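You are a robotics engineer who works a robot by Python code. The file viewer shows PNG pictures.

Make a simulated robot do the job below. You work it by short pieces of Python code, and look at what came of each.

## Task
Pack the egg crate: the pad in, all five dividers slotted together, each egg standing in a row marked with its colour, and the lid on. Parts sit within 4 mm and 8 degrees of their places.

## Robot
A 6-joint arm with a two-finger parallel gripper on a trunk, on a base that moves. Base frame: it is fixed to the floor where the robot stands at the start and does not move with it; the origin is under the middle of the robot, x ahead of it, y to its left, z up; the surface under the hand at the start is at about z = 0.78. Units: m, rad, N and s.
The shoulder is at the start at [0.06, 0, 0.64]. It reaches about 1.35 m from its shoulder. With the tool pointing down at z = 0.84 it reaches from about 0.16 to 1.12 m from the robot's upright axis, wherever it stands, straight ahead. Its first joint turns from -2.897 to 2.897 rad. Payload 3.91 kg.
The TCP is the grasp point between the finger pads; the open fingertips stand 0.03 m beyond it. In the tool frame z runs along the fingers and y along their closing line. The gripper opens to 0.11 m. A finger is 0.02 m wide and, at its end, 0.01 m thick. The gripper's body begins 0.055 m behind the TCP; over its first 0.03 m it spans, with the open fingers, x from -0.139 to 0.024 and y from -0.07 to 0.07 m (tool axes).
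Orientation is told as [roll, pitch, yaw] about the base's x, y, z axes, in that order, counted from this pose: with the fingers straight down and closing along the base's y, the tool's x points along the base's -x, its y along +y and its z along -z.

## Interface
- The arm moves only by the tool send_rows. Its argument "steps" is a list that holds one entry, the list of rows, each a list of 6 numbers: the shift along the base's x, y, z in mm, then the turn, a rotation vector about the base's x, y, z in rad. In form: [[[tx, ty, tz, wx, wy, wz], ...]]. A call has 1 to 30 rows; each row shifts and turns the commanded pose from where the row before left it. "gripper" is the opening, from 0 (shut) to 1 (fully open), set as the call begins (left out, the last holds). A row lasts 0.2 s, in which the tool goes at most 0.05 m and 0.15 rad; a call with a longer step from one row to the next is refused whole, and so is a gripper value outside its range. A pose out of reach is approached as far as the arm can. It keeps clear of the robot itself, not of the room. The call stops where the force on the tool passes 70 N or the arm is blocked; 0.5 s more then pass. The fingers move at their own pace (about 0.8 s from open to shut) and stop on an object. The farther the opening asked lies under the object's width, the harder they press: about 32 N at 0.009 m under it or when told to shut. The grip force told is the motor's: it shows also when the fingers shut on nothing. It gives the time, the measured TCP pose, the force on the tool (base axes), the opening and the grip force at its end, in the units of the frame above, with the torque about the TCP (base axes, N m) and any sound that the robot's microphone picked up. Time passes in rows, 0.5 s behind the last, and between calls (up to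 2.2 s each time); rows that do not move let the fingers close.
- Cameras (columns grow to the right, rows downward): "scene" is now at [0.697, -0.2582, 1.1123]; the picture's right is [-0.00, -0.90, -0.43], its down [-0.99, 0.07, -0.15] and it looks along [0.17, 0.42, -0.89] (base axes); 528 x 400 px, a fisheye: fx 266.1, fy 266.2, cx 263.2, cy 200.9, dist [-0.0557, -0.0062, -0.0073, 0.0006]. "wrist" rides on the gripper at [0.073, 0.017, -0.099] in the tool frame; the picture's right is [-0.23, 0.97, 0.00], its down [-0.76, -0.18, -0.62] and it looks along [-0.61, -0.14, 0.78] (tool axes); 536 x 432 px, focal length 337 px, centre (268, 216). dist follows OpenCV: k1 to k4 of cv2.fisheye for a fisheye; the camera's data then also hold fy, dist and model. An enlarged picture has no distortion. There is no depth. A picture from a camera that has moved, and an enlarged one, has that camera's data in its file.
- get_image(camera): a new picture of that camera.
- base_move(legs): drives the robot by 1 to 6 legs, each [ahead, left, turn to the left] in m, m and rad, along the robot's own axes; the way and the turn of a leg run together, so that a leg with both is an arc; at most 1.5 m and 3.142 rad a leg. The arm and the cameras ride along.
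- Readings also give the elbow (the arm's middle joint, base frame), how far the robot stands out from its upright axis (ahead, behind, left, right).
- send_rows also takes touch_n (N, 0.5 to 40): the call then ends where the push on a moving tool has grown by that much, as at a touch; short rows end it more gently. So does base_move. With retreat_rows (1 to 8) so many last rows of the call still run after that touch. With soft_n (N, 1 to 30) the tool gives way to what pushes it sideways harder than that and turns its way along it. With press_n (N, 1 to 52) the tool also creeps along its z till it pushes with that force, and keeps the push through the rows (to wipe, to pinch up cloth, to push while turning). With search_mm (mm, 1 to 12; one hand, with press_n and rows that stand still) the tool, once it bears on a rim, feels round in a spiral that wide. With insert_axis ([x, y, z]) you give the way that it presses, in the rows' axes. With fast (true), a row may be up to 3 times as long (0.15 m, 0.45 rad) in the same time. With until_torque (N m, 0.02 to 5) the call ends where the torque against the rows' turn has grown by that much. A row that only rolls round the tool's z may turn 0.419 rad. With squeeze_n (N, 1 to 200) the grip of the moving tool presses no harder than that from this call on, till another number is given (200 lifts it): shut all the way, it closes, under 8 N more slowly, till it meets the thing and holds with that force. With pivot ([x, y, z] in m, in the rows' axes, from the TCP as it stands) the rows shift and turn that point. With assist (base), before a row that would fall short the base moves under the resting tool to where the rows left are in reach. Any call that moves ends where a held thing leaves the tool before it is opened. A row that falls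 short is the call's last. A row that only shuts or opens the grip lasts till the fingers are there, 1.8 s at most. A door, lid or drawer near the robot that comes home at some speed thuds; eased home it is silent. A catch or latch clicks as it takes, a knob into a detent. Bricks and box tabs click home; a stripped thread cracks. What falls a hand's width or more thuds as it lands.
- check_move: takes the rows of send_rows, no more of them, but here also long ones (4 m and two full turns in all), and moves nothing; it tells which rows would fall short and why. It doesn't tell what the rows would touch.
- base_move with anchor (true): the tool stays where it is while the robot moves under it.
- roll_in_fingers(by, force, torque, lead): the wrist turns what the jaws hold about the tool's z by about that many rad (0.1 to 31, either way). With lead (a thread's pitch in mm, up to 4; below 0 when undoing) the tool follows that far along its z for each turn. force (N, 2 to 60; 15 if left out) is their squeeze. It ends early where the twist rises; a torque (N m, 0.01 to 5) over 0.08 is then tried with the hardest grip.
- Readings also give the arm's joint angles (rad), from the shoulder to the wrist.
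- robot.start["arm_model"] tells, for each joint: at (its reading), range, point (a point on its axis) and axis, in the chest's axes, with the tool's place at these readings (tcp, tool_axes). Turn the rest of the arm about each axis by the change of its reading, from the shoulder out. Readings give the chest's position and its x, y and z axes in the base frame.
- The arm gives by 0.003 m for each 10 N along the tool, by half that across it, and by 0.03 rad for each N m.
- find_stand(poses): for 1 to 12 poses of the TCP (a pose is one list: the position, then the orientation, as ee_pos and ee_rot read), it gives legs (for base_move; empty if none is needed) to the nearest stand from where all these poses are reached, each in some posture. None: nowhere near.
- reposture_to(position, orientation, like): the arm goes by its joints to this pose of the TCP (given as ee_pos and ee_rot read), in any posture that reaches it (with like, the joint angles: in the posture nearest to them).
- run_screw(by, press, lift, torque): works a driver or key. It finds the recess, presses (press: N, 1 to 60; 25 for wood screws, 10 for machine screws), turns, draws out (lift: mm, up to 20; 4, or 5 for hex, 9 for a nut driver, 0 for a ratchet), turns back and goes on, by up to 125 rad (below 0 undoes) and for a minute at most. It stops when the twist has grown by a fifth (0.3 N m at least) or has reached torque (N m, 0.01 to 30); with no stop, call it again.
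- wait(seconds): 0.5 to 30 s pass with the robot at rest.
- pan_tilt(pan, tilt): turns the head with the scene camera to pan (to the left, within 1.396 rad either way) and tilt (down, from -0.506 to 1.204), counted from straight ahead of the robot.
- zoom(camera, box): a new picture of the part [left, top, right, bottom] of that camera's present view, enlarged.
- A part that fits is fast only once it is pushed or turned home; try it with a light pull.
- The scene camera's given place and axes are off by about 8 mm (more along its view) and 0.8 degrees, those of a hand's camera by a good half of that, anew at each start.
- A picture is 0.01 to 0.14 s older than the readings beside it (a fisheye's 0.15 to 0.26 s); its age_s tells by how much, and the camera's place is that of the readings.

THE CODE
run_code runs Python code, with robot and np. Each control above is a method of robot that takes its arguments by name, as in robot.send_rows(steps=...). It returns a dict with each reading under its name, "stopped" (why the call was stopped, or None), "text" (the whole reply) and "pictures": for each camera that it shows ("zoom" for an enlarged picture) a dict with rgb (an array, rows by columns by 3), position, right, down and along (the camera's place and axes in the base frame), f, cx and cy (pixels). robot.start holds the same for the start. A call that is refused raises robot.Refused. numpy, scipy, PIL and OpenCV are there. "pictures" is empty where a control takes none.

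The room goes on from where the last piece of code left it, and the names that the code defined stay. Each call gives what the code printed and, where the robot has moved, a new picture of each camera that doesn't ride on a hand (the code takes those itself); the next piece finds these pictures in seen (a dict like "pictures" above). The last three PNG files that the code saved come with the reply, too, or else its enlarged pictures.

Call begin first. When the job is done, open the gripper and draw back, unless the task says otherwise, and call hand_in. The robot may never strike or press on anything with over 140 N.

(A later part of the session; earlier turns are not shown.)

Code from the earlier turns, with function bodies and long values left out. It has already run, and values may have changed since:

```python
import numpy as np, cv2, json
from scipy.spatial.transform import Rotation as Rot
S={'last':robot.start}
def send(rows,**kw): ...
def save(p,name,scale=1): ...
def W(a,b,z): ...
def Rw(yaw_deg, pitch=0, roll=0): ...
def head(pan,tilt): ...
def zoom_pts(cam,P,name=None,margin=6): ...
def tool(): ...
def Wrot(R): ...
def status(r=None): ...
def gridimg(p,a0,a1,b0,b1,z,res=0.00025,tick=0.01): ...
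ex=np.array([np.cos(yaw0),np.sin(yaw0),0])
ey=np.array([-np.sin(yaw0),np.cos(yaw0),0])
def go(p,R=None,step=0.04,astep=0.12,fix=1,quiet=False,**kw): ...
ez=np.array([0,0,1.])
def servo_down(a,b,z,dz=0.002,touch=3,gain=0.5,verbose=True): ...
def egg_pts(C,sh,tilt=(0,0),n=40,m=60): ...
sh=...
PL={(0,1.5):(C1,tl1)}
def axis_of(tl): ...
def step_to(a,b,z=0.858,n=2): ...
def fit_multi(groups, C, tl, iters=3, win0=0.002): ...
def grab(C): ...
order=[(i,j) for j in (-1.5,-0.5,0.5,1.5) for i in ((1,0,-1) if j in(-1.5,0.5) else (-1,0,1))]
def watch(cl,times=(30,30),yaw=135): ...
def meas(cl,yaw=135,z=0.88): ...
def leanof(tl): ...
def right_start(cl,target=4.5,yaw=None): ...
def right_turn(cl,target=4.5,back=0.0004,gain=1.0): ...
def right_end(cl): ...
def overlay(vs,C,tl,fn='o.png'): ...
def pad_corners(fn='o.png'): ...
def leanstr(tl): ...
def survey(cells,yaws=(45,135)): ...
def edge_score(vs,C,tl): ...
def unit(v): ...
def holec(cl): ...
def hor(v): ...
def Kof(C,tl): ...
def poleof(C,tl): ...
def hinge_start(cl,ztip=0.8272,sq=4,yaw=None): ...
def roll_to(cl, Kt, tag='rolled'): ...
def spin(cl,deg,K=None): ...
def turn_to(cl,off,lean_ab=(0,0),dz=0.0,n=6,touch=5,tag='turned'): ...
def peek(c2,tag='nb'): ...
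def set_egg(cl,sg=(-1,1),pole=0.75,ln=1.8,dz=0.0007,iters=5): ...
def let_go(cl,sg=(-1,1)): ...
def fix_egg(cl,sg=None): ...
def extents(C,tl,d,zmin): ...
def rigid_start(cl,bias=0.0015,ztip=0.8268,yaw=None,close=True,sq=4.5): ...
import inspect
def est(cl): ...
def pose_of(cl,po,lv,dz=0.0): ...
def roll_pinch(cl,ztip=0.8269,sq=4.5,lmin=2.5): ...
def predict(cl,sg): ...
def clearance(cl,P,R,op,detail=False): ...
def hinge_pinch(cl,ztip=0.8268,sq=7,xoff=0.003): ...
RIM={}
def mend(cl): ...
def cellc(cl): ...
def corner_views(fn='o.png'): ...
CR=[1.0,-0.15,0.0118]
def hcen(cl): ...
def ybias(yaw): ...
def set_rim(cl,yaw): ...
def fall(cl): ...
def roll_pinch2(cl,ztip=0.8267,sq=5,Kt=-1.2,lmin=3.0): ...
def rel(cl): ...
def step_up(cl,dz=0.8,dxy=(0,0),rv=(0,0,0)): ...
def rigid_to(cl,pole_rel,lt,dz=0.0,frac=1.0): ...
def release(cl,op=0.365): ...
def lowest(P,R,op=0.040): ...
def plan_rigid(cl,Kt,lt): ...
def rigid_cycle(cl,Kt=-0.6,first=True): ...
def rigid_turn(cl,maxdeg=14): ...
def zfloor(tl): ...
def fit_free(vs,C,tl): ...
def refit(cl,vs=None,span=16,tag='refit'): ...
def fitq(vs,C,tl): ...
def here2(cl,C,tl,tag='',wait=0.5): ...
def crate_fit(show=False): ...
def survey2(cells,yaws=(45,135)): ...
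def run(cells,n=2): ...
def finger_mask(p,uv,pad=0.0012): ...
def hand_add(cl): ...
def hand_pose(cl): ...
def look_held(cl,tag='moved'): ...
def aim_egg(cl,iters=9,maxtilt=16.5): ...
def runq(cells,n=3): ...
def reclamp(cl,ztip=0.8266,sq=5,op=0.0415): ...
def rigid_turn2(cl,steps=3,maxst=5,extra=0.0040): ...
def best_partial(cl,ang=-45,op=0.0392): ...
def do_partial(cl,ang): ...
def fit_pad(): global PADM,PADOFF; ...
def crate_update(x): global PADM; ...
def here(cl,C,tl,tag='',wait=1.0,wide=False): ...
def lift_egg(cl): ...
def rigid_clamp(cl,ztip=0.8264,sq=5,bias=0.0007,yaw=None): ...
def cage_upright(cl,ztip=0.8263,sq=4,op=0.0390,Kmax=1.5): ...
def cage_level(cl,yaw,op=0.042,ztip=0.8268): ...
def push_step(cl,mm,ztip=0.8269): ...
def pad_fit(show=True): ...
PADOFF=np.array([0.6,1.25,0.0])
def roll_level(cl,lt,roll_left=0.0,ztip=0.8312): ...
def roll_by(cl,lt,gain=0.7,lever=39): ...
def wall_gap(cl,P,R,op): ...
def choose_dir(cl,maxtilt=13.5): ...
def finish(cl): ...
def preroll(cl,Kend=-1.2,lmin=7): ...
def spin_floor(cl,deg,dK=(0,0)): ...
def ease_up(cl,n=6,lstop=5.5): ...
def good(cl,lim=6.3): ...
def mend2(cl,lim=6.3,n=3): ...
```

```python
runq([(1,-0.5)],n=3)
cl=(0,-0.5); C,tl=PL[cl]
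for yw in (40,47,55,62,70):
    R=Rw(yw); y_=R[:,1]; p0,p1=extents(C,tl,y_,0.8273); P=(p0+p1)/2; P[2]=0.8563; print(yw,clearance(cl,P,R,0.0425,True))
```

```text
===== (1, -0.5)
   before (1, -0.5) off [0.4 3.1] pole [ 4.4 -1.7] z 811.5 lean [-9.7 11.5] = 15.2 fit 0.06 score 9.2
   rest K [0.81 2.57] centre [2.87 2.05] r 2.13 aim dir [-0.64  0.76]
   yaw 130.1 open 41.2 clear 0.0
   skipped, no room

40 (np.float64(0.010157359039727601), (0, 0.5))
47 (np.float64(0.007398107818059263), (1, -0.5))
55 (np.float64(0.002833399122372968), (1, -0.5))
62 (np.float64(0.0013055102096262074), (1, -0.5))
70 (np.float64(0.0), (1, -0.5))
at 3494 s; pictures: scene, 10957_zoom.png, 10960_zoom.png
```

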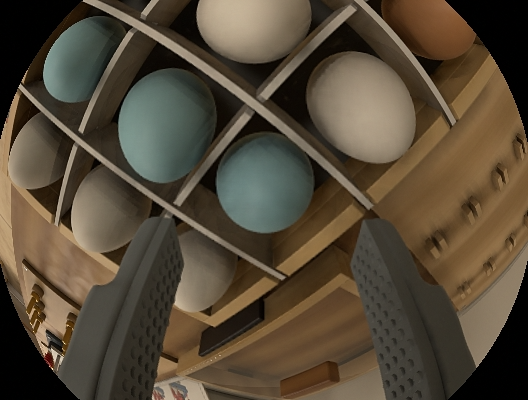

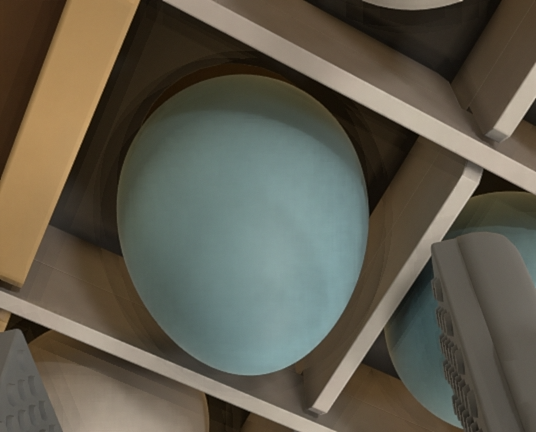

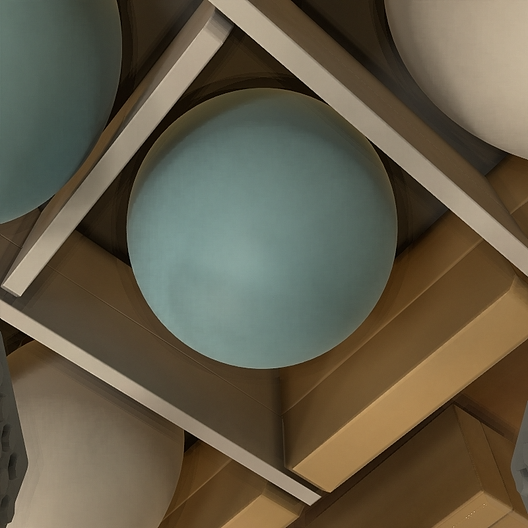

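```python
cl=(0,-0.5); rigid_clamp(cl,ztip=0.8263,sq=5,bias=0.0004,yaw=51); RIM[cl]=(RIM[cl][0],hcen(cl)+ybias(51)); print(rel(cl))
ok=False
if S['r']['contact_force'][2]<3.0:
    ok=rigid_turn2(cl,steps=3,maxst=5,extra=0.004); print(ok,rel(cl))
overlay(S['vs'],*PL[cl])
```

```text
before (0, -0.5) off [ 5.6 -0.8] pole [-3.8  2.5] z 810.6 lean [22.6 -8. ] = 24.7 fit 0.06 score 9.9
   rest K [ 4.57 -0.41] centre [3.36 1.64] r 2.38 aim dir [ 0.94 -0.33]
   yaw 51 open 41.6 clear 5.7
W [  8.7 -29.3 856.5] ypr [51.25 -0.22 -0.04] F [-0.7  1.  -0.3] T [ 0.01 -0.04  0.01] w 0.0428 ff 0.0 stop None 
W [  8.1 -29.6 856.9] ypr [51.24 -0.11  0.12] F [0.6 0.5 3.1] T [ 0.02  0.03 -0.01] w 0.0339 ff 3.2 stop None 
   clamped (0, -0.5) off [ 4.6 -0.8] pole [-3.6  1.5] z 810.8 lean [19.9 -5.5] = 21.1 fit 0.1 score 8.4 in tool [ 1.6  3.2 46.2] w 0.0339
(array([ 0.357 , -2.1387]), array([-6.9936, -0.0892]), array([19.8661, -5.5389]))
(array([ 0.3783, -2.1748]), array([-6.9724, -0.1254]), array([19.8661, -5.5389]))
W [  5.4 -25.4 858.5] ypr [59.17 -2.27 -4.73] F [-1.4  1.   4.4] T [ 0.08  0.11 -0.03] w 0.032 ff 4.0 stop None 
   rigid (0, -0.5) off [4.7 0.7] pole [-2.5 -0.1] z 811.0 lean [17.5  2. ] = 17.9 fit 0.05 score 8.4 in tool [ 3.9  3.6 47.2] w 0.0323
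      K [ 0.56 -1.01] pole [-5.9  -1.77] step 5.0 spin 8 gap 0.7
   did not follow
False (array([ 0.5629, -1.015 ]), array([-5.9045, -1.7689]), array([17.4788,  2.0376]))
at 3509 s; pictures: scene, o.png
```

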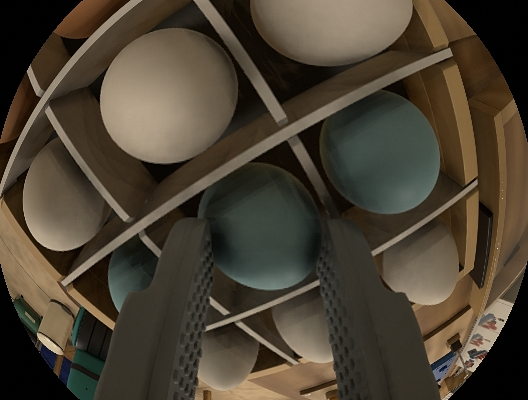

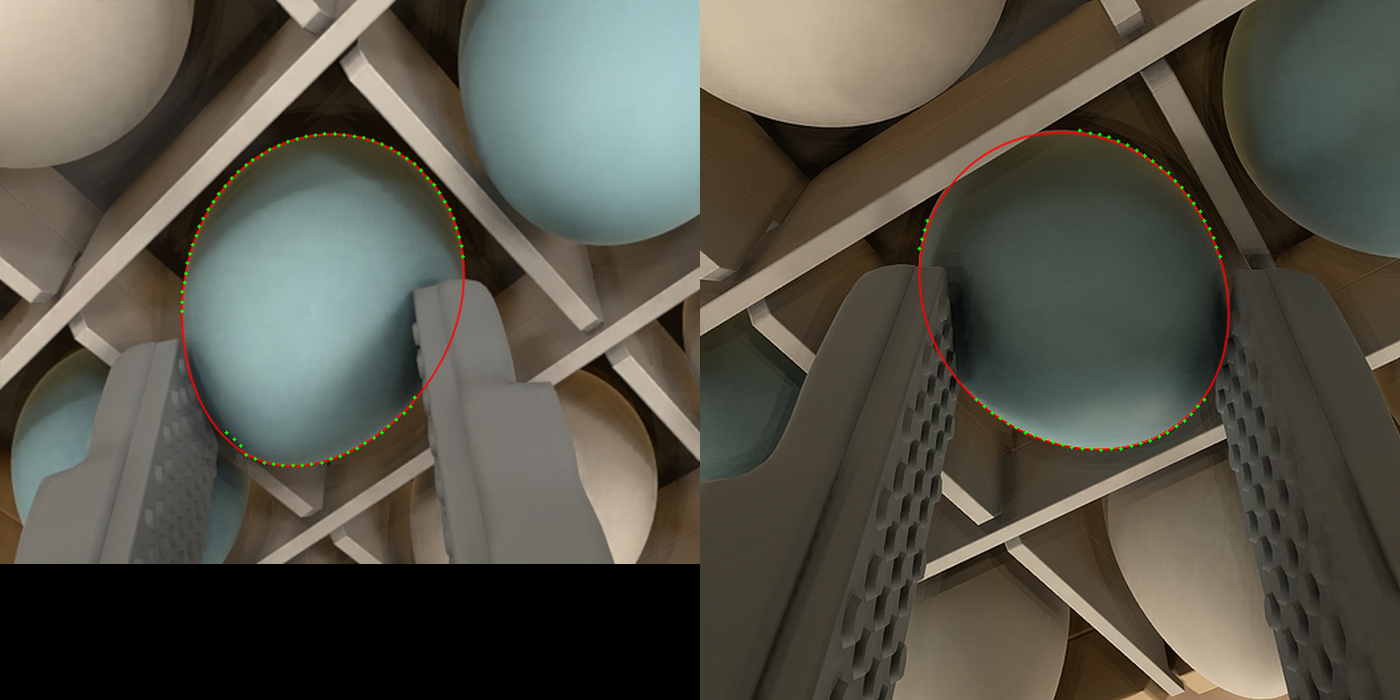

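```python
K,po,lv=rel(cl)
roll_level(cl,lv+np.array([-1.0,1.0]),0,ztip=0.8280)
tp,Rt=tool(); print(lowest(tp,Rt,0.033))
for k in range(4):
    K,po,lv=rel(cl); ang=np.degrees(np.arctan2(-po[1],-po[0]))
    if ang<-40 or S['r']['contact_force'][2]>7 or lowest(*tool(),0.033)<0.8265: break
    spin_floor(cl,max(-20,-46-ang),-K*0.8)
overlay(S['vs'],*PL[cl])
```

```text
gap 9
W [  7.5 -26.1 858.2] ypr [59.04 -0.21 -0.83] F [ 2.5 -1.1  6.2] T [-0.05 -0.1   0.03] w 0.0319 ff 2.8 stop None 
   rolled (0, -0.5) off [3.6 0.6] pole [-4.5  0.2] z 810.8 lean [19.5  1. ] = 19.9 fit 0.05 score 8.6 in tool [ 3.2  3.2 47.4] w 0.0319
      K [-0.63 -1.11] pole [-7.84 -1.48]
0.8278551296820409
W [  7.3 -27.  857.9] ypr [39.39  0.14 -0.36] F [-1.2  1.3  5.5] T [0.04 0.06 0.04] w 0.032 ff 3.1 stop None 
   spun (0, -0.5) off [2.7 1.3] pole [-5.3  4.2] z 810.8 lean [19.4 -6.9] = 21.1 fit 0.06 score 8.4 in tool [ 3.2  3.4 47.1] w 0.032
      K [-1.64 -0.02] pole [-8.83  2.54]
W [  8.4 -29.  857.9] ypr [19.3   0.19 -0.08] F [-1.1  0.8  8.7] T [0.16 0.09 0.02] w 0.032 ff 3.3 stop None 
   spun (0, -0.5) off [3.7 1.2] pole [-3.7  7.4] z 810.8 lean [ 17.8 -15. ] = 24.0 fit 0.04 score 7.5 in tool [ 3.5  3.9 47.1] w 0.032
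      K [-0.75  0.33] pole [-7.34  5.87]
at 3519 s; pictures: scene, o.png
```

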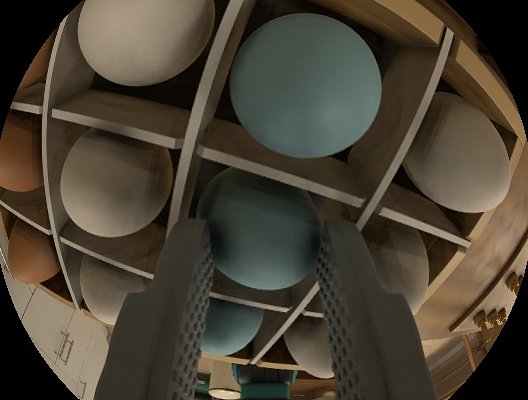

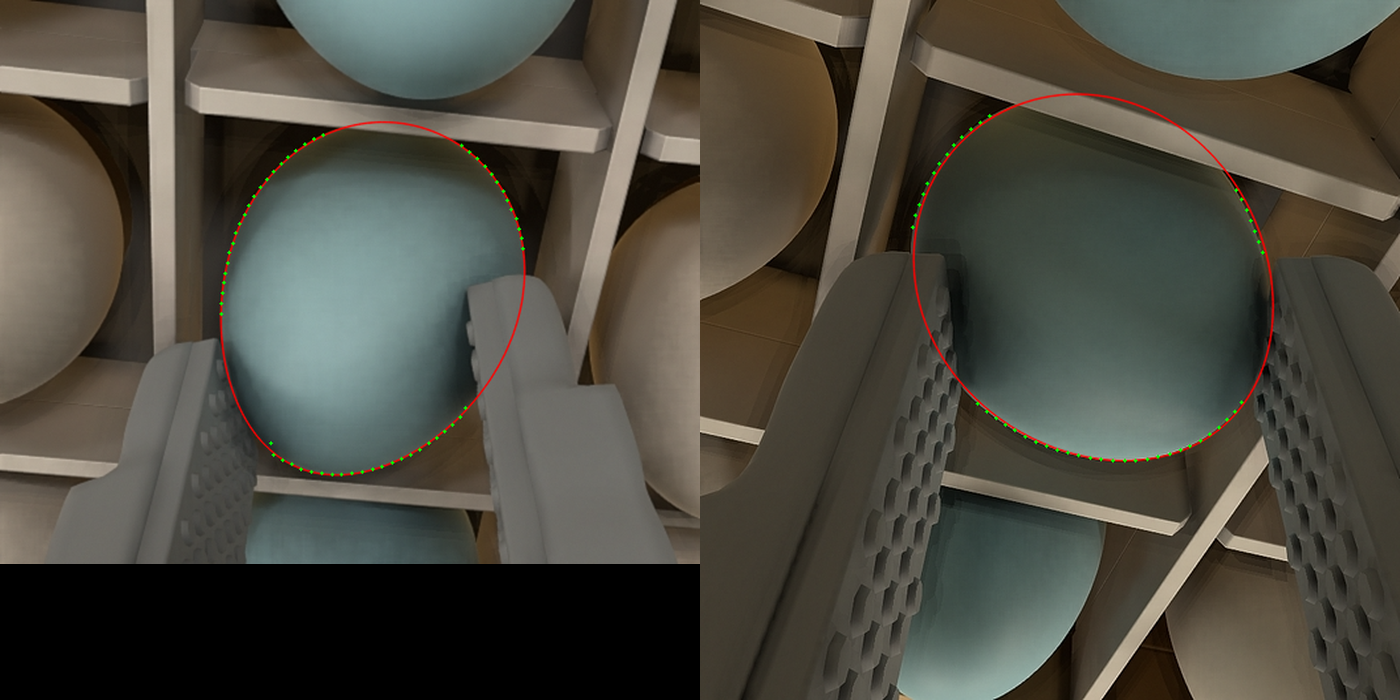

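```python
release(cl,0.39)
ln,w_=leanof(PL[cl][1]); y=np.degrees(np.arctan2(w_@ey,w_@ex))+90; print(ln,y); y=float(np.clip(y,40,50))
rigid_clamp(cl,ztip=0.8263,sq=5,bias=0.0007,yaw=y); RIM[cl]=(RIM[cl][0],hcen(cl)+ybias(y)); print(rel(cl))
src=inspect.getsource(rigid_turn2).replace("for ps in (0,-4,4,-8,8,-12,12,-16,16):","for ps in [q for q in (0,-3,3,-6,6) if abs(Wrot(Rt)[0]%90+q-45)<=max(5,abs(Wrot(Rt)[0]%90-45))]:"); exec(src); SRC_R=src
if S['r']['contact_force'][2]<2.5:
    ok=rigid_turn2(cl,steps=3,maxst=5,extra=0.004); print(ok,rel(cl))
overlay(S['vs'],*PL[cl])
```

```text
free (0, -0.5) off [3.7 0.8] pole [-3.4  7.5] z 810.9 lean [ 17.3 -16.2] = 24.4 fit 0.05 score 9.5
24.39464841356484 46.911784081074195
   before (0, -0.5) off [3.6 1. ] pole [-3.6  7.6] z 810.6 lean [ 17.3 -16.1] = 24.4 fit 0.05 score 10.0
   rest K [2.82 1.66] centre [3.4  1.64] r 0.58 aim dir [ 0.73 -0.68]
   yaw 46.9 open 42.2 clear 8.0
W [  5.9 -29.1 856.4] ypr [46.6  -0.29  0.05] F [-0.1 -0.4  0.2] T [ 0.02 -0.03 -0.03] w 0.0418 ff 0.0 stop None 
W [  5.3 -29.2 857.1] ypr [46.57 -0.2   0.21] F [-0.7  2.2  2.3] T [0.03 0.04 0.  ] w 0.0347 ff 5.8 stop None 
   clamped (0, -0.5) off [2.8 1.3] pole [-3.5  7. ] z 810.8 lean [ 15.3 -13.7] = 21.0 fit 0.09 score 8.4 in tool [ 0.   3.4 46.3] w 0.0347
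(array([-1.6301,  0.3099]), array([-7.2966,  5.3687]), array([ 15.3145, -13.672 ]))
(array([-1.2302,  0.3001]), array([-6.8967,  5.3589]), array([ 15.3145, -13.672 ]))
at 3541 s; pictures: scene, o.png
```

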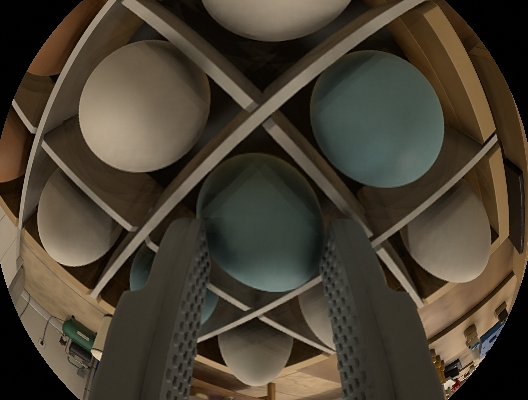

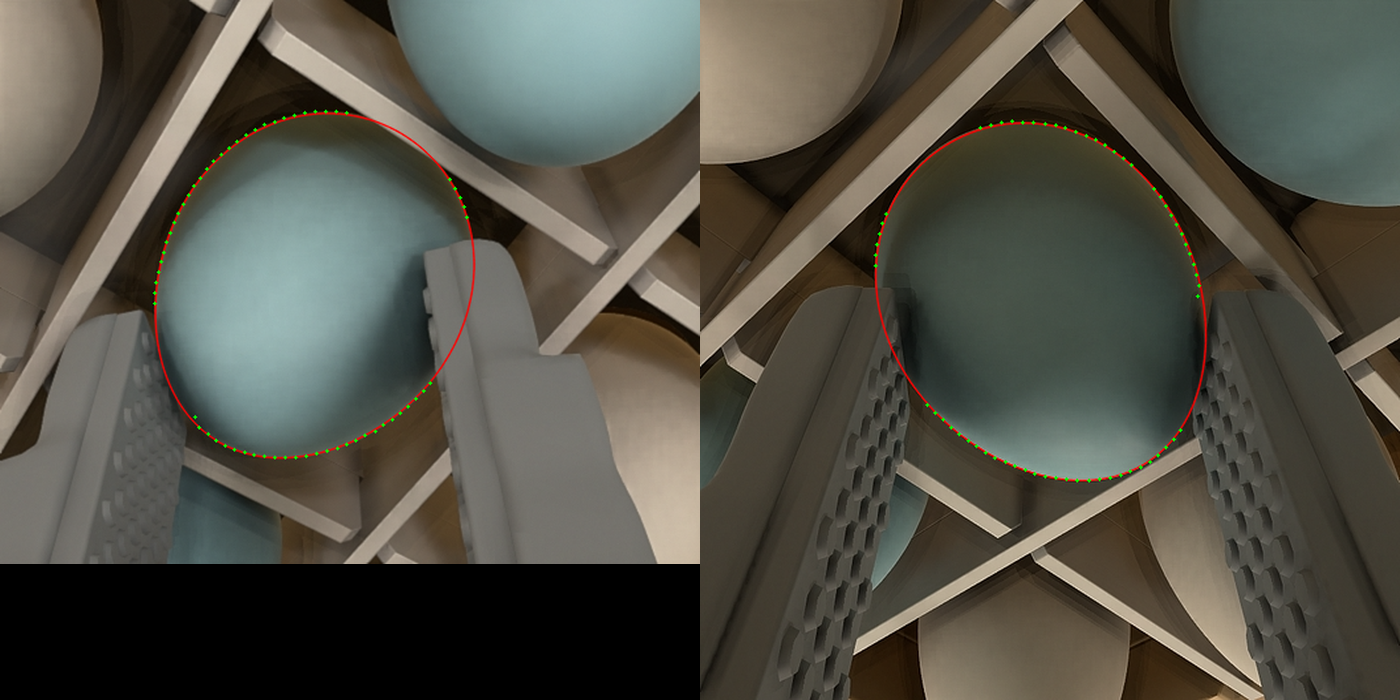

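```python
def local_cell(cl,show=False):
    cc=W(0.056*cl[0],0.056*cl[1],0.8263); box=[cc+ex*a*0.036+ey*b*0.036 for a in(-1,1) for b in(-1,1)]
    vs=[zoom_pts(cm,box,margin=0) for cm in ('wrist','scene')]; c_=cellc(cl)+56*np.array(cl)
    ims=[]
    for v in vs:
        a0,b0=c_/1000; im=gridimg(v,a0-0.036,a0+0.036,b0-0.036,b0+0.036,0.8263,0.0001,0.004)[:718,:718].copy()
        for q in (-29.5,-26.5,26.5,29.5):
            k=int(round(360+q*10))
            for t_ in range(0,718,14): cv2.line(im,(t_,k),(t_+3,k),(0,255,0),1); cv2.line(im,(k,t_),(k,t_+3),(0,255,0),1)
        ims.append(im)
    save(np.hstack(ims),'o.png')
local_cell(cl)
```

```text
at 3541 s; pictures: o.png
```

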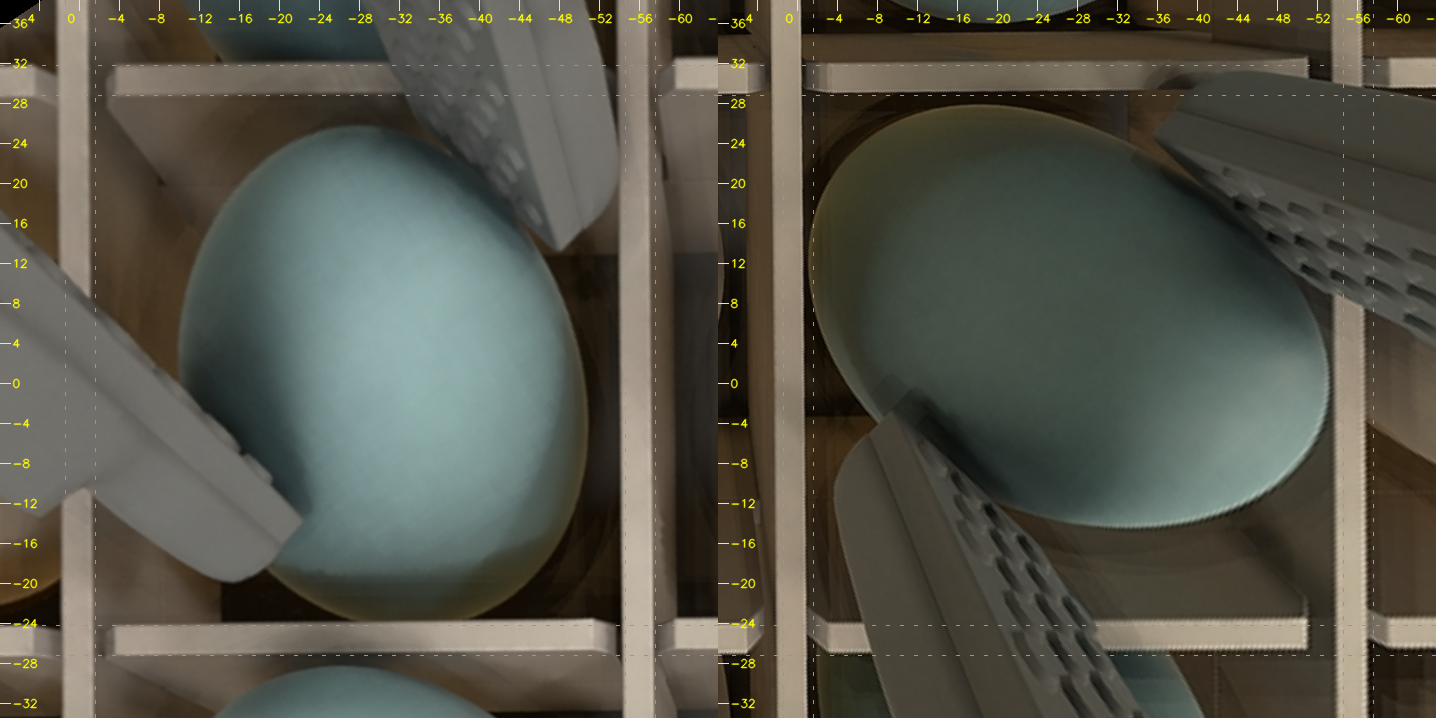

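```python
CR[0]+=0.3; CR[1]+=0.4
RIM[cl]=(RIM[cl][0],np.array([1.8,2.0])); print(rel(cl))
send([[0,0,0.7,0,0,0]]+[[0]*6]*3); status()
ok=rigid_turn2(cl,steps=3,maxst=5,extra=0.004); print(ok,rel(cl))
overlay(S['vs'],*PL[cl])
```

```text
(array([ 0.3675, -0.0587]), array([-5.299 ,  5.0001]), array([ 15.3145, -13.672 ]))
W [  5.3 -29.5 857.2] ypr [46.58 -0.21  0.19] F [-0.2  0.8  0.1] T [ 0.06  0.02 -0.02] w 0.0347 ff 5.7 stop None 
W [  3.9 -27.6 858.5] ypr [46.9  -0.12 -2.55] F [-0.8  0.7  3. ] T [ 0.05  0.09 -0.01] w 0.034 ff 4.3 stop None 
   rigid (0, -0.5) off [2.8 1.2] pole [-2.6  6. ] z 811.1 lean [ 13.  -11.6] = 17.7 fit 0.07 score 8.3 in tool [ 0.3  3.5 47.3] w 0.0342
      K [ 0.4  -0.26] pole [-4.41  4.04] step 2.0 spin 0 gap 9
W [  2.6 -27.3 858.2] ypr [46.9  -0.47 -4.6 ] F [-1.4  0.4  3.6] T [0.11 0.12 0.  ] w 0.0342 ff 4.5 stop None 
   rigid (0, -0.5) off [2.8 0.8] pole [-2.4  5.8] z 811.1 lean [ 12.5 -12.1] = 17.7 fit 0.06 score 8.1 in tool [ 0.2  3.8 46.9] w 0.0342
      K [ 0.44 -0.71] pole [-4.2   3.76] step 2.0 spin 0 gap 9
   no room
True (array([ 0.4387, -0.7088]), array([-4.1967,  3.7601]), array([ 12.528 , -12.0777]))
at 3546 s; pictures: scene, o.png
```

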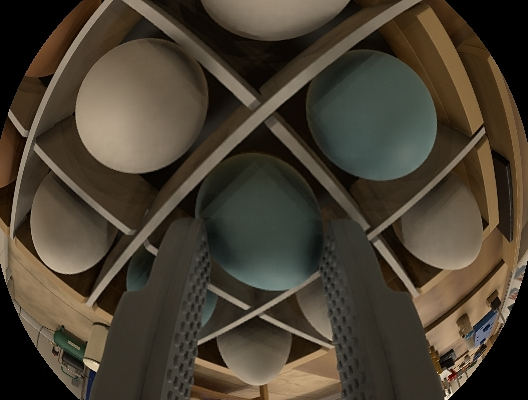

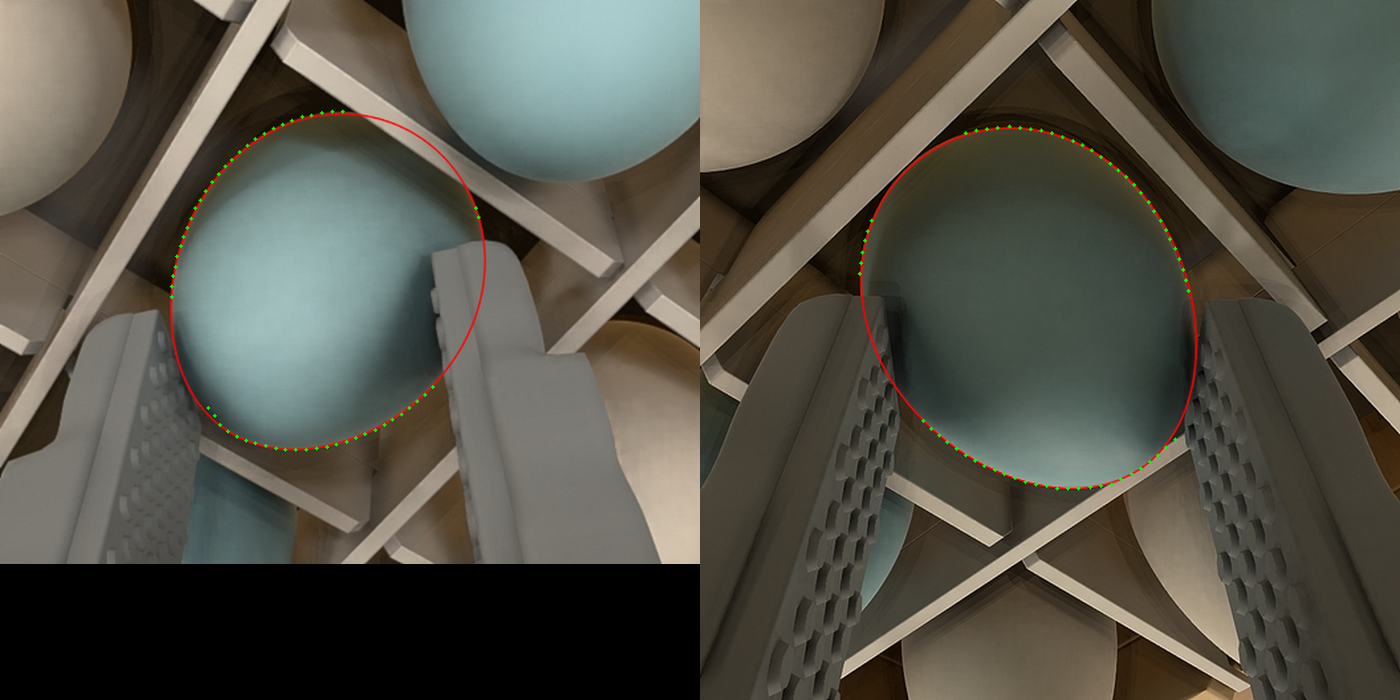

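```python
def ease_turn(cl,n=8,pstop=2.4):
    for k in range(n):
        K,po,lv=rel(cl); ln=np.hypot(*lv); u=lv/ln; tp,Rt=tool(); C,tl=PL[cl]; w=S['r']['grip_width']; Fz=S['r']['contact_force'][2]
        if np.hypot(*po)<pstop or w<0.0305 or Fz>5.5: break
        dz=0.9 if Fz>1.5 else 0.6; e=0.9*u-K; e=e*min(1,0.5/np.hypot(*e)); y_=np.array([Rt[:,1]@ex,Rt[:,1]@ey]); v=y_*np.sign(y_@u)
        rv=np.zeros(3); P=tp+(ex*e[0]+ey*e[1]+ez*dz)/1000
        if Fz<2.2:
            rv1=np.cross(ex*v[0]+ey*v[1],ez)*np.radians(1.5); Q=Rot.from_rotvec(rv1).as_matrix(); Kp=Kof(C,tl); Kp[2]=C[2]-0.0025
            P1=Kp+Q@(tp-Kp)+(P-tp)
            if wall_gap(cl,P1,Q@Rt,w+0.002)>0.2: P,rv=P1,rv1
        send([list((P-tp)*500)+list(rv/2)]*2+[[0]*6]*2); status()
        PL[cl]=here2(cl,C,tl,'eased',0.5); K,po,lv=rel(cl); print('      K',np.round(K,2),'pole',np.round(po,2))
ease_turn(cl); overlay(S['vs'],*PL[cl])
```

```text
W [  3.3 -26.9 858.3] ypr [46.93 -0.42 -4.67] F [-1.7  0.4  1. ] T [0.04 0.07 0.01] w 0.0342 ff 4.9 stop None 
   eased (0, -0.5) off [3.3 0.8] pole [-2.   5.4] z 811.2 lean [ 13. -11.] = 17.3 fit 0.07 score 8.2 in tool [ 0.5  3.8 47. ] w 0.0342
      K [ 0.98 -0.7 ] pole [-3.84  3.37]
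W [  2.6 -27.2 859.9] ypr [46.92 -0.33 -4.49] F [-0.2  0.9  2.5] T [0.01 0.04 0.01] w 0.0323 ff 5.9 stop None 
   eased (0, -0.5) off [2.5 0.2] pole [-1.2  5. ] z 811.4 lean [  8.9 -11.6] = 14.8 fit 0.06 score 8.3 in tool [ 0.7  3.6 48.3] w 0.0323
      K [ 0.35 -1.29] pole [-2.96  3.02]
W [  3.3 -26.1 860.4] ypr [46.93 -0.27 -4.46] F [-0.  -0.2  1.3] T [0.09 0.04 0.  ] w 0.0313 ff 4.8 stop None 
   eased (0, -0.5) off [2.8 0.9] pole [-1.1  5. ] z 811.5 lean [ 9.5 -9.8] = 13.8 fit 0.06 score 8.2 in tool [ 1.3  3.5 48.7] w 0.0313
      K [ 0.61 -0.66] pole [-2.92  2.97]
W [  1.7 -25.  862. ] ypr [46.94 -0.17 -6.34] F [-0.8  0.3  2.1] T [ 0.05  0.07 -0.03] w 0.0289 ff 4.6 stop None 
   eased (0, -0.5) off [2.  0.7] pole [0.4 5. ] z 811.6 lean [  3.8 -10.4] = 11.2 fit 0.06 score 8.2 in tool [ 1.8  3.9 50.3] w 0.0288
      K [-0.02 -0.84] pole [-1.43  3.01]
at 3552 s; pictures: scene, o.png
```

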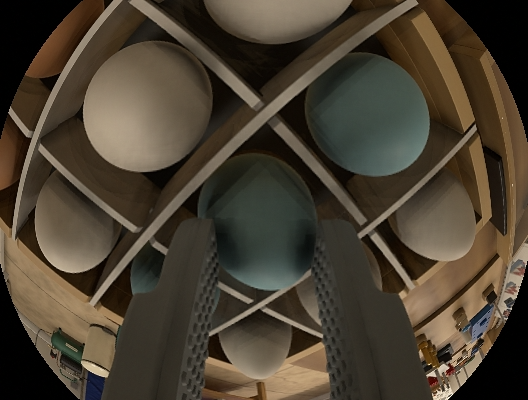

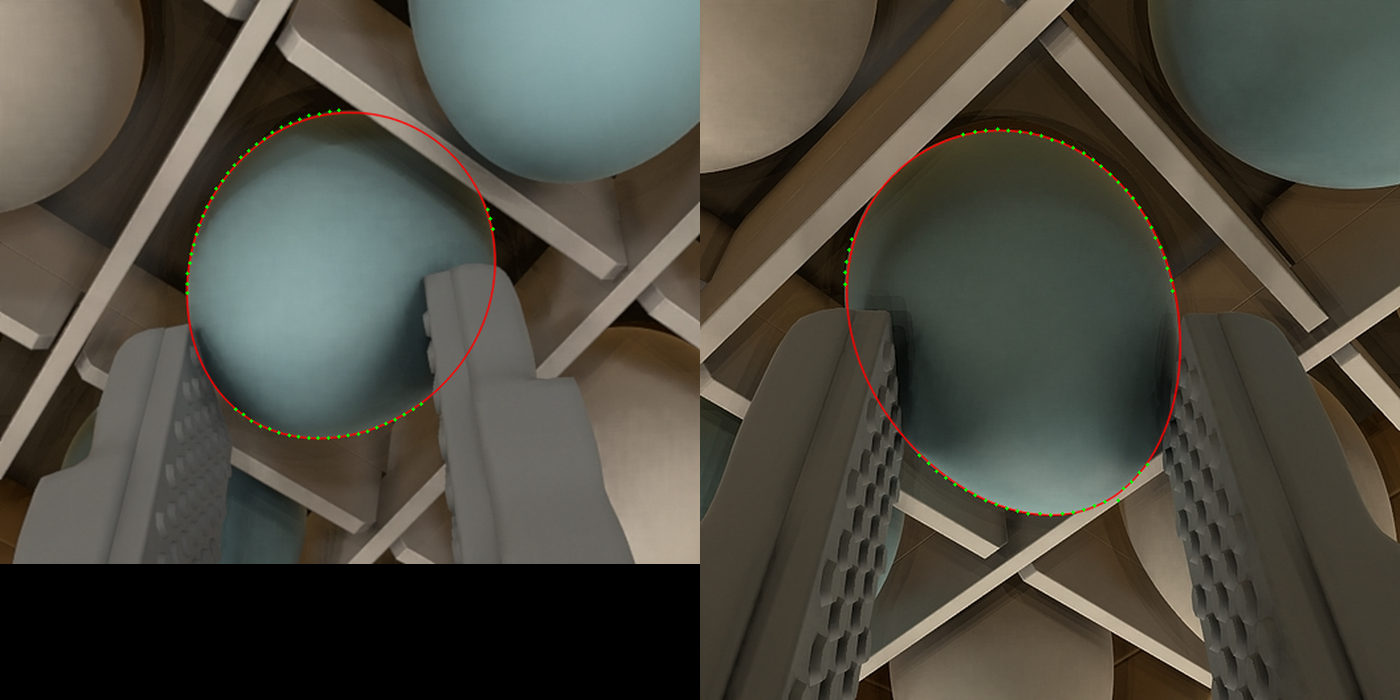

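```python
send([[0]*6]*3,gripper=0.31); release(cl,0.36)
x=crate_fit(); CR[:]=list(x); PADM=list(np.array(x)+PADOFF); head(0,0.54); GV=survey2(order); fit_pad()
```

```text
free (0, -0.5) off [5.6 1.5] pole [-1.1  5.1] z 812.1 lean [16.2 -8.6] = 18.7 fit 0.06 score 9.4
crate [ 1.824   0.062  -0.0097] size 0.03 n 42 res 0.14
(-1, -1.5) lean [-3.7 -5.3] = 6.5 | in crate [-1.5 -1.7] = 2.2 | K [-2.1 -2.2] 3.06 fit 0.08
(-1, -0.5) lean [18.1  2.6] = 18.7 | in crate [5.4 1.4] = 5.6 | K [ 2.4 -0.2] 2.37 fit 0.06
(-1, 0.5) lean [14.8 -8.4] = 17.3 | in crate [ 4.5 -1.2] = 4.7 | K [ 2.1 -1.4] 2.53 fit 0.06
(-1, 1.5) lean [-7.3 13.2] = 15.3 | in crate [-1.7  4.2] = 4.6 | K [-1.1  1.3] 1.69 fit 0.09
(0, -1.5) lean [-1.4 -4.9] = 5.2 | in crate [ 0.2 -2. ] = 2.0 | K [-0.7 -2.9] 3.0 fit 0.08
(0, -0.5) lean [16.2 -8.6] = 18.7 | in crate [4.7 0.5] = 4.7 | K [1.8 0.1] 1.82 fit 0.06
(0, 0.5) lean [19.2 -6.6] = 20.7 | in crate [ 4.9 -0.8] = 5.0 | K [ 2.  -1.5] 2.48 fit 0.05
(0, 1.5) lean [20.4  3.8] = 21.2 | in crate [5.  2.4] = 5.6 | K [2.2 0.4] 2.25 fit 0.06
(1, -1.5) lean [ 2.1 -6.2] = 6.6 | in crate [ 2.  -2.3] = 3.0 | K [ 0.6 -3.3] 3.33 fit 0.07
(1, -0.5) lean [-9.9 11.6] = 15.4 | in crate [-2.2  3.5] = 4.2 | K [-1.8  0.3] 1.82 fit 0.08
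(1, 0.5) lean [19.  -6.7] = 20.5 | in crate [ 5.  -0.3] = 5.0 | K [ 2.  -1.3] 2.41 fit 0.05
(1, 1.5) lean [-3.7  0.3] = 3.7 | in crate [-1.9  2.2] = 2.9 | K [-1.8  0.4] 1.79 fit 0.09
pad [ 2.4205  0.7559 -0.0119  2.2779] rel crate [ 0.5964  0.6939 -0.0022] res [ 0.1   0.27 -0.04  0.05 -0.14 -0.11 -0.19  0.15  0.21 -0.2  -0.21  0.03 -0.04]
at 3624 s; pictures: scene, o.png
```

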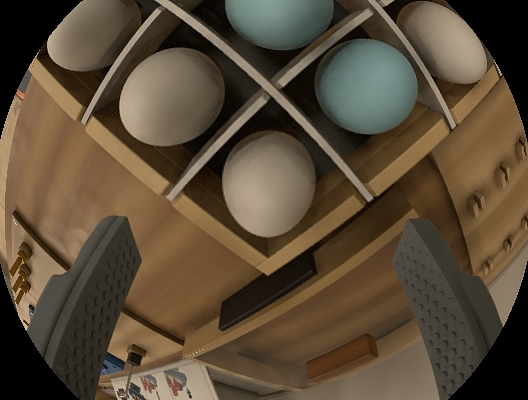

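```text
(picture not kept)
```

```python
for ln in (0,5,10,15,20,25,30):
    _,tl=pose_of((0,0),np.zeros(2),np.array([np.degrees(np.sin(np.radians(ln))),0])); Pt=egg_pts(np.zeros(3),sh,tl,400,120); zb=Pt[:,2].min()
    m=Pt[:,2]<zb+0.008; a=Pt[m]@ex*1000; b=Pt[m]@ey*1000; k=2.5*np.sin(np.radians(ln))
    # slope and width at the pinch
    out=[]
    for zp in (0.8296,):
        m1=Pt[:,2]-zb+0.7884>zp; m2=Pt[:,2]-zb+0.7884>zp+0.002; w1=(Pt[m1]@ey).max(); w2=(Pt[m2]@ey).max(); out+=[round(w1*2000,1),round((w1-w2)/0.002,3)]
    print(ln,'zC',round((0.7884-zb)*1000,2),'front',round(a.max()+k,2),'back',round(a.min()+k,2),'side',round(b.max(),2),out)
```

```text
0 zC 812.1 front 16.32 back -16.32 side 16.32 [np.float64(35.0), np.float64(0.475)]
5 zC 812.09 front 16.26 back -16.4 side 16.39 [np.float64(35.0), np.float64(0.496)]
10 zC 812.06 front 16.23 back -16.46 side 16.3 [np.float64(34.8), np.float64(0.495)]
15 zC 812.02 front 16.24 back -16.51 side 16.4 [np.float64(34.5), np.float64(0.493)]
20 zC 811.95 front 16.31 back -16.53 side 16.33 [np.float64(34.3), np.float64(0.535)]
25 zC 811.87 front 16.32 back -16.51 side 16.35 [np.float64(33.9), np.float64(0.566)]
30 zC 811.77 front 16.41 back -16.5 side 16.35 [np.float64(33.5), np.float64(0.618)]
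at 3624 s; pictures: none, as the robot has not moved
```

```python
def rooms(cells):
    for cl in cells:
        C,tl=PL[cl]; ln,w_=leanof(tl); an=np.degrees(np.arctan2(w_@ey,w_@ex)); out=[]
        for base in (90,0):
            row=[]
            for dy in (-20,-10,0,10,20):
                R=Rw(an+base+dy); y_=R[:,1]; p0,p1=extents(C,tl,y_,0.8273); P=(p0+p1)/2; P[2]=0.8563
                row.append(round(clearance(cl,P,R,(p1-p0)@y_+0.0045)*1000,1))
            out.append(row)
        print(cl,'lean',round(ln,1),'dir',round(an),'along',np.array(out[0]),'cross',np.array(out[1]))
todo=[(-1,-0.5),(-1,0.5),(-1,1.5),(0,-0.5),(0,0.5),(0,1.5),(1,-0.5),(1,0.5)]
rooms(todo)
```

```text
(-1, -0.5) lean 18.7 dir 8 along [3.9 4.8 4.3 3.3 4.9] cross [3.  4.  3.8 2.9 2.9]
(-1, 0.5) lean 17.3 dir -30 along [6.2 9.5 6.6 5.1 5.4] cross [8.8 7.1 4.  2.5 3.3]
(-1, 1.5) lean 15.3 dir 119 along [13.  12.2 11.5 12.4 15. ] cross [12.7 12.1 13.7 16.6 19.5]
(0, -0.5) lean 18.7 dir -28 along [8.8 4.1 0.4 0.  0. ] cross [1.2 6.  5.6 5.1 5.8]
(0, 0.5) lean 20.7 dir -19 along [9.9 6.2 4.3 4.9 5.6] cross [7.4 5.4 4.4 5.3 5.7]
(0, 1.5) lean 21.2 dir 10 along [0. 0. 0. 0. 0.] cross [10.3 10.9  9.9  9.5 10.9]
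(1, -0.5) lean 15.4 dir 131 along [ 3.4  5.5 10.4  4.5  1.8] cross [0.  0.  0.5 3.3 1.7]
(1, 0.5) lean 20.5 dir -19 along [11.5  6.4  5.3  5.9  7. ] cross [2.7 1.7 2.5 3.1 2.2]
at 3624 s; pictures: none, as the robot has not moved
```

```python
import time, inspect
print(status())
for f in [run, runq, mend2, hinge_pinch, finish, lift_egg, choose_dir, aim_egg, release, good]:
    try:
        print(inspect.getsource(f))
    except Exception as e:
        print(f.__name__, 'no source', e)
```

```text
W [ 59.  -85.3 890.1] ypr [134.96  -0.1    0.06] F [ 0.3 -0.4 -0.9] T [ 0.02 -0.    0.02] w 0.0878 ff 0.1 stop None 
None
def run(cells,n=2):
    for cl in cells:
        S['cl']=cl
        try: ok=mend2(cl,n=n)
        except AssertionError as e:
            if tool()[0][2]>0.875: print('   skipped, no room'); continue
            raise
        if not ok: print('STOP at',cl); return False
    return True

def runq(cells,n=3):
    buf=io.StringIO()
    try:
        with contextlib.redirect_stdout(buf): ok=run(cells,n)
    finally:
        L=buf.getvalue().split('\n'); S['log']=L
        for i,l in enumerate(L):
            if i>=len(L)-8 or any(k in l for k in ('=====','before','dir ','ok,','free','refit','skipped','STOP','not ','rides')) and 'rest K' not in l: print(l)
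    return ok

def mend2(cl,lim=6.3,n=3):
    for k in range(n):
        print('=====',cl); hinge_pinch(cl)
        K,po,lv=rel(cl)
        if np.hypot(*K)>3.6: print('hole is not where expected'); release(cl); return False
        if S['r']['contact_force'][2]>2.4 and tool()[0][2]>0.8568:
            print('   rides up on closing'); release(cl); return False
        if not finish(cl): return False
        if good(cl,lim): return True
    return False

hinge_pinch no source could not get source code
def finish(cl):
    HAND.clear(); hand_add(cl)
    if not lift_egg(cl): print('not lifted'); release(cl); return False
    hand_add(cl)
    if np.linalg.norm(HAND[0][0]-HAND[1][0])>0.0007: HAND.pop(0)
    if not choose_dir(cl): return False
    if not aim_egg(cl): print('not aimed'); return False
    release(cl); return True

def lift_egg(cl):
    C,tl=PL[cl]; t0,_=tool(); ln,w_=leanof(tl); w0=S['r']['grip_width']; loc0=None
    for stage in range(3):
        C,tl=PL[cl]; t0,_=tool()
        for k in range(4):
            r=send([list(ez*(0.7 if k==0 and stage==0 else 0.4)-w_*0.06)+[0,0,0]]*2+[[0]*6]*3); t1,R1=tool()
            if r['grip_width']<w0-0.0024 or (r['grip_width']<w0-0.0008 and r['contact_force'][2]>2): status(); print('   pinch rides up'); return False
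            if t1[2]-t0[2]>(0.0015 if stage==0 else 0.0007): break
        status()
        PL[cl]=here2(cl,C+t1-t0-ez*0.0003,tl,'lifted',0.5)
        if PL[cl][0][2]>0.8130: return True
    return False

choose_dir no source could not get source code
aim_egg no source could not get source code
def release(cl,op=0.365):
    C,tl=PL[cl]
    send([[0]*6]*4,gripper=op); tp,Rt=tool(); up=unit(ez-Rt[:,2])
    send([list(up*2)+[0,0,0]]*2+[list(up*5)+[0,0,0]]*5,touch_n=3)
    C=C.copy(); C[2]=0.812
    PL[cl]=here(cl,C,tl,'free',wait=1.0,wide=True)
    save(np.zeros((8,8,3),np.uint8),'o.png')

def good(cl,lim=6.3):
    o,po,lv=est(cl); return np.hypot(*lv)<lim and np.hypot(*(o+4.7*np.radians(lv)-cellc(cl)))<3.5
at 3624 s; pictures: none, as the robot has not moved
```

```python
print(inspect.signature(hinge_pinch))
print(todo)
rooms(todo)
t0=time.time()
ok=runq([(-1,0.5)],3)
print(ok, time.time()-t0)
```

```text
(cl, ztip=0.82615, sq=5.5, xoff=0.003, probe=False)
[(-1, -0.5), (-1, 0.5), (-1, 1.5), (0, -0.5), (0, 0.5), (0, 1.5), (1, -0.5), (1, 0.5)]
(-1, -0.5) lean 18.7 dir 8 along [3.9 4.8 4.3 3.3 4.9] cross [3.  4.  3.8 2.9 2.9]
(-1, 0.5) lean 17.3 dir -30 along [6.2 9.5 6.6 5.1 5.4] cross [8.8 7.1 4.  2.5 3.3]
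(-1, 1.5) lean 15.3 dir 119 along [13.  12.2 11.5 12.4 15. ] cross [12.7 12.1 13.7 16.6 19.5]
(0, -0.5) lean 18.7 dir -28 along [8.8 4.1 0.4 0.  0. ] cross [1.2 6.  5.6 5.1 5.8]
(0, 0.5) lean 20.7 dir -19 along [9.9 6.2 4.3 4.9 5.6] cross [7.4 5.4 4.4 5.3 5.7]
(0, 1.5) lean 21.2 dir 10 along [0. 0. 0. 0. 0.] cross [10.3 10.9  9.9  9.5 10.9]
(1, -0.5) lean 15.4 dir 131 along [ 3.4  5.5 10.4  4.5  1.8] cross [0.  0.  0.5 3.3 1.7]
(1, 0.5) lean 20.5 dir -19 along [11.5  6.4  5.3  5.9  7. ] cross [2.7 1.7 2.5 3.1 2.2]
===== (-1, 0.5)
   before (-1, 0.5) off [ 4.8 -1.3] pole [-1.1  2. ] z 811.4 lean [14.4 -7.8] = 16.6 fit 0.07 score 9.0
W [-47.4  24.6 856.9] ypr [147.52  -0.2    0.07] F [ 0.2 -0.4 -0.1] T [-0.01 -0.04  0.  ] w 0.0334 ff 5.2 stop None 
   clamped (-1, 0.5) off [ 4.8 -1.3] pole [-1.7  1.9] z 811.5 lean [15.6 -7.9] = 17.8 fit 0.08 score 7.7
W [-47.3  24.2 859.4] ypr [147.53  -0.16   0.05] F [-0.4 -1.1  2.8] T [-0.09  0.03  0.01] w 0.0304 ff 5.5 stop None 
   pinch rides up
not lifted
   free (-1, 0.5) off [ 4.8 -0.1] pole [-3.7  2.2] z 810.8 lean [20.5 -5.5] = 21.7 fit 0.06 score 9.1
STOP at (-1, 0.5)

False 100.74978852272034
at 3641 s; pictures: scene, o.png
```

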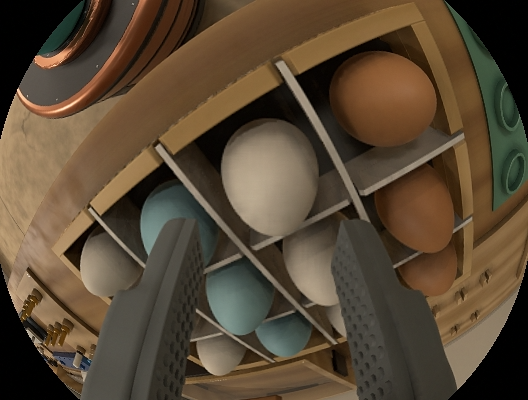

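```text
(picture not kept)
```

```python
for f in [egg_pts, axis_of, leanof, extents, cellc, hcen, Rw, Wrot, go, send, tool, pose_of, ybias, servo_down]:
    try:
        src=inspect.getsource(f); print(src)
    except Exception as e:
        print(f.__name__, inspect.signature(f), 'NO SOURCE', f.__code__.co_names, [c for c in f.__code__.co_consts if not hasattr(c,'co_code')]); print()
print(sh)
Q=egg_pts(np.zeros(3),sh,np.zeros(2),60,8); print(Q.shape)
r_=np.hypot(Q[:,0],Q[:,1]); 
zz=np.unique(np.round(Q[:,2],6)); print(np.round([(z*1000,r_[abs(Q[:,2]-z)<2e-6].mean()*1000) for z in zz[::3]],2))
```

```text
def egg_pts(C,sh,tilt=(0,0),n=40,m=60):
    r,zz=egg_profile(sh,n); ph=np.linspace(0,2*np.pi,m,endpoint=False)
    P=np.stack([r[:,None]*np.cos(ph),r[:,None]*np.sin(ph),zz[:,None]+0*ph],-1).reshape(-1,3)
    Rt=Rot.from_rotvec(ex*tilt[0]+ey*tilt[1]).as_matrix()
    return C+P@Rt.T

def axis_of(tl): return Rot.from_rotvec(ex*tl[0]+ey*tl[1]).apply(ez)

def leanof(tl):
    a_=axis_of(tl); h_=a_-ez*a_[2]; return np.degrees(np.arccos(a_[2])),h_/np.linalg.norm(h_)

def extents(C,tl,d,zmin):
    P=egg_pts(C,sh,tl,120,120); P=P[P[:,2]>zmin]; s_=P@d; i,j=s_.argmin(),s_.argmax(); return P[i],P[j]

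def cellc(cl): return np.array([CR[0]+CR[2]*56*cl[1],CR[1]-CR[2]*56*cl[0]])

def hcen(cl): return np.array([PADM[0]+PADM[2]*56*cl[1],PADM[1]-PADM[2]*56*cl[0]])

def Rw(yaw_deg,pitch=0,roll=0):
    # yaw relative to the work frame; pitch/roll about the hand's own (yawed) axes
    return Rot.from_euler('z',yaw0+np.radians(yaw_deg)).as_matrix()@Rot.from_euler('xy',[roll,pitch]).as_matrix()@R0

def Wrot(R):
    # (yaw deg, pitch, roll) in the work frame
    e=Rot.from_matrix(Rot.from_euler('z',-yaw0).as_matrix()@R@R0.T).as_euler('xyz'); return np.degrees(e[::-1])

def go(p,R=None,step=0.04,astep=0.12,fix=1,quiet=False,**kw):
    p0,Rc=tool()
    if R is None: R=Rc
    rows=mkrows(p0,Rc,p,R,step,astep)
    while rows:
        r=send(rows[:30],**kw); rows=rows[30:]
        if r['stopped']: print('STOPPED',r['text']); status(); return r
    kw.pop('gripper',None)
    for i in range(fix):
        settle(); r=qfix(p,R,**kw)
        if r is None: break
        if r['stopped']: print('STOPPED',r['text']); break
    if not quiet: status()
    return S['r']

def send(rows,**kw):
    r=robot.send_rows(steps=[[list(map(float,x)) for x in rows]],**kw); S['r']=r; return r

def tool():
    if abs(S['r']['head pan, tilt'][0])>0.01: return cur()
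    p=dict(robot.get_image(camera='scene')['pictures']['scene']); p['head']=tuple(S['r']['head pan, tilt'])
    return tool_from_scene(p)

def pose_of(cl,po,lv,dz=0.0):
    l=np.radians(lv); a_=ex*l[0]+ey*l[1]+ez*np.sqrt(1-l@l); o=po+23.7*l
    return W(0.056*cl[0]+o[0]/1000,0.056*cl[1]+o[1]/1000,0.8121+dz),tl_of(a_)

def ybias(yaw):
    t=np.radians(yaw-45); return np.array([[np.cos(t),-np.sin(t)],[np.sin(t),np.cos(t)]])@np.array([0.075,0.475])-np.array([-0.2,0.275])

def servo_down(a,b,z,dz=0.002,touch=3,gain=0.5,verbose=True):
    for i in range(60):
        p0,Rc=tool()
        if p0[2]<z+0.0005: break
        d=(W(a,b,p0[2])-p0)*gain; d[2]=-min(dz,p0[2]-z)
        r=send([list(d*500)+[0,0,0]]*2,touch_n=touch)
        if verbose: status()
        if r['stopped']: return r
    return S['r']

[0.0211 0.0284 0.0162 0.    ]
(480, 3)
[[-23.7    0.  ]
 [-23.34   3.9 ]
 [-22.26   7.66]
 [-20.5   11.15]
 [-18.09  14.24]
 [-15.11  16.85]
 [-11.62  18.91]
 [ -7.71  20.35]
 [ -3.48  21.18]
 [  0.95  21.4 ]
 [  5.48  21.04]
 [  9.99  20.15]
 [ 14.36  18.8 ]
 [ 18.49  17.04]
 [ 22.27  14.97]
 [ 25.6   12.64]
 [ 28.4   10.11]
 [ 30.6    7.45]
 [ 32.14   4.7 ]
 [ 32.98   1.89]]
at 3641 s; pictures: none, as the robot has not moved
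```

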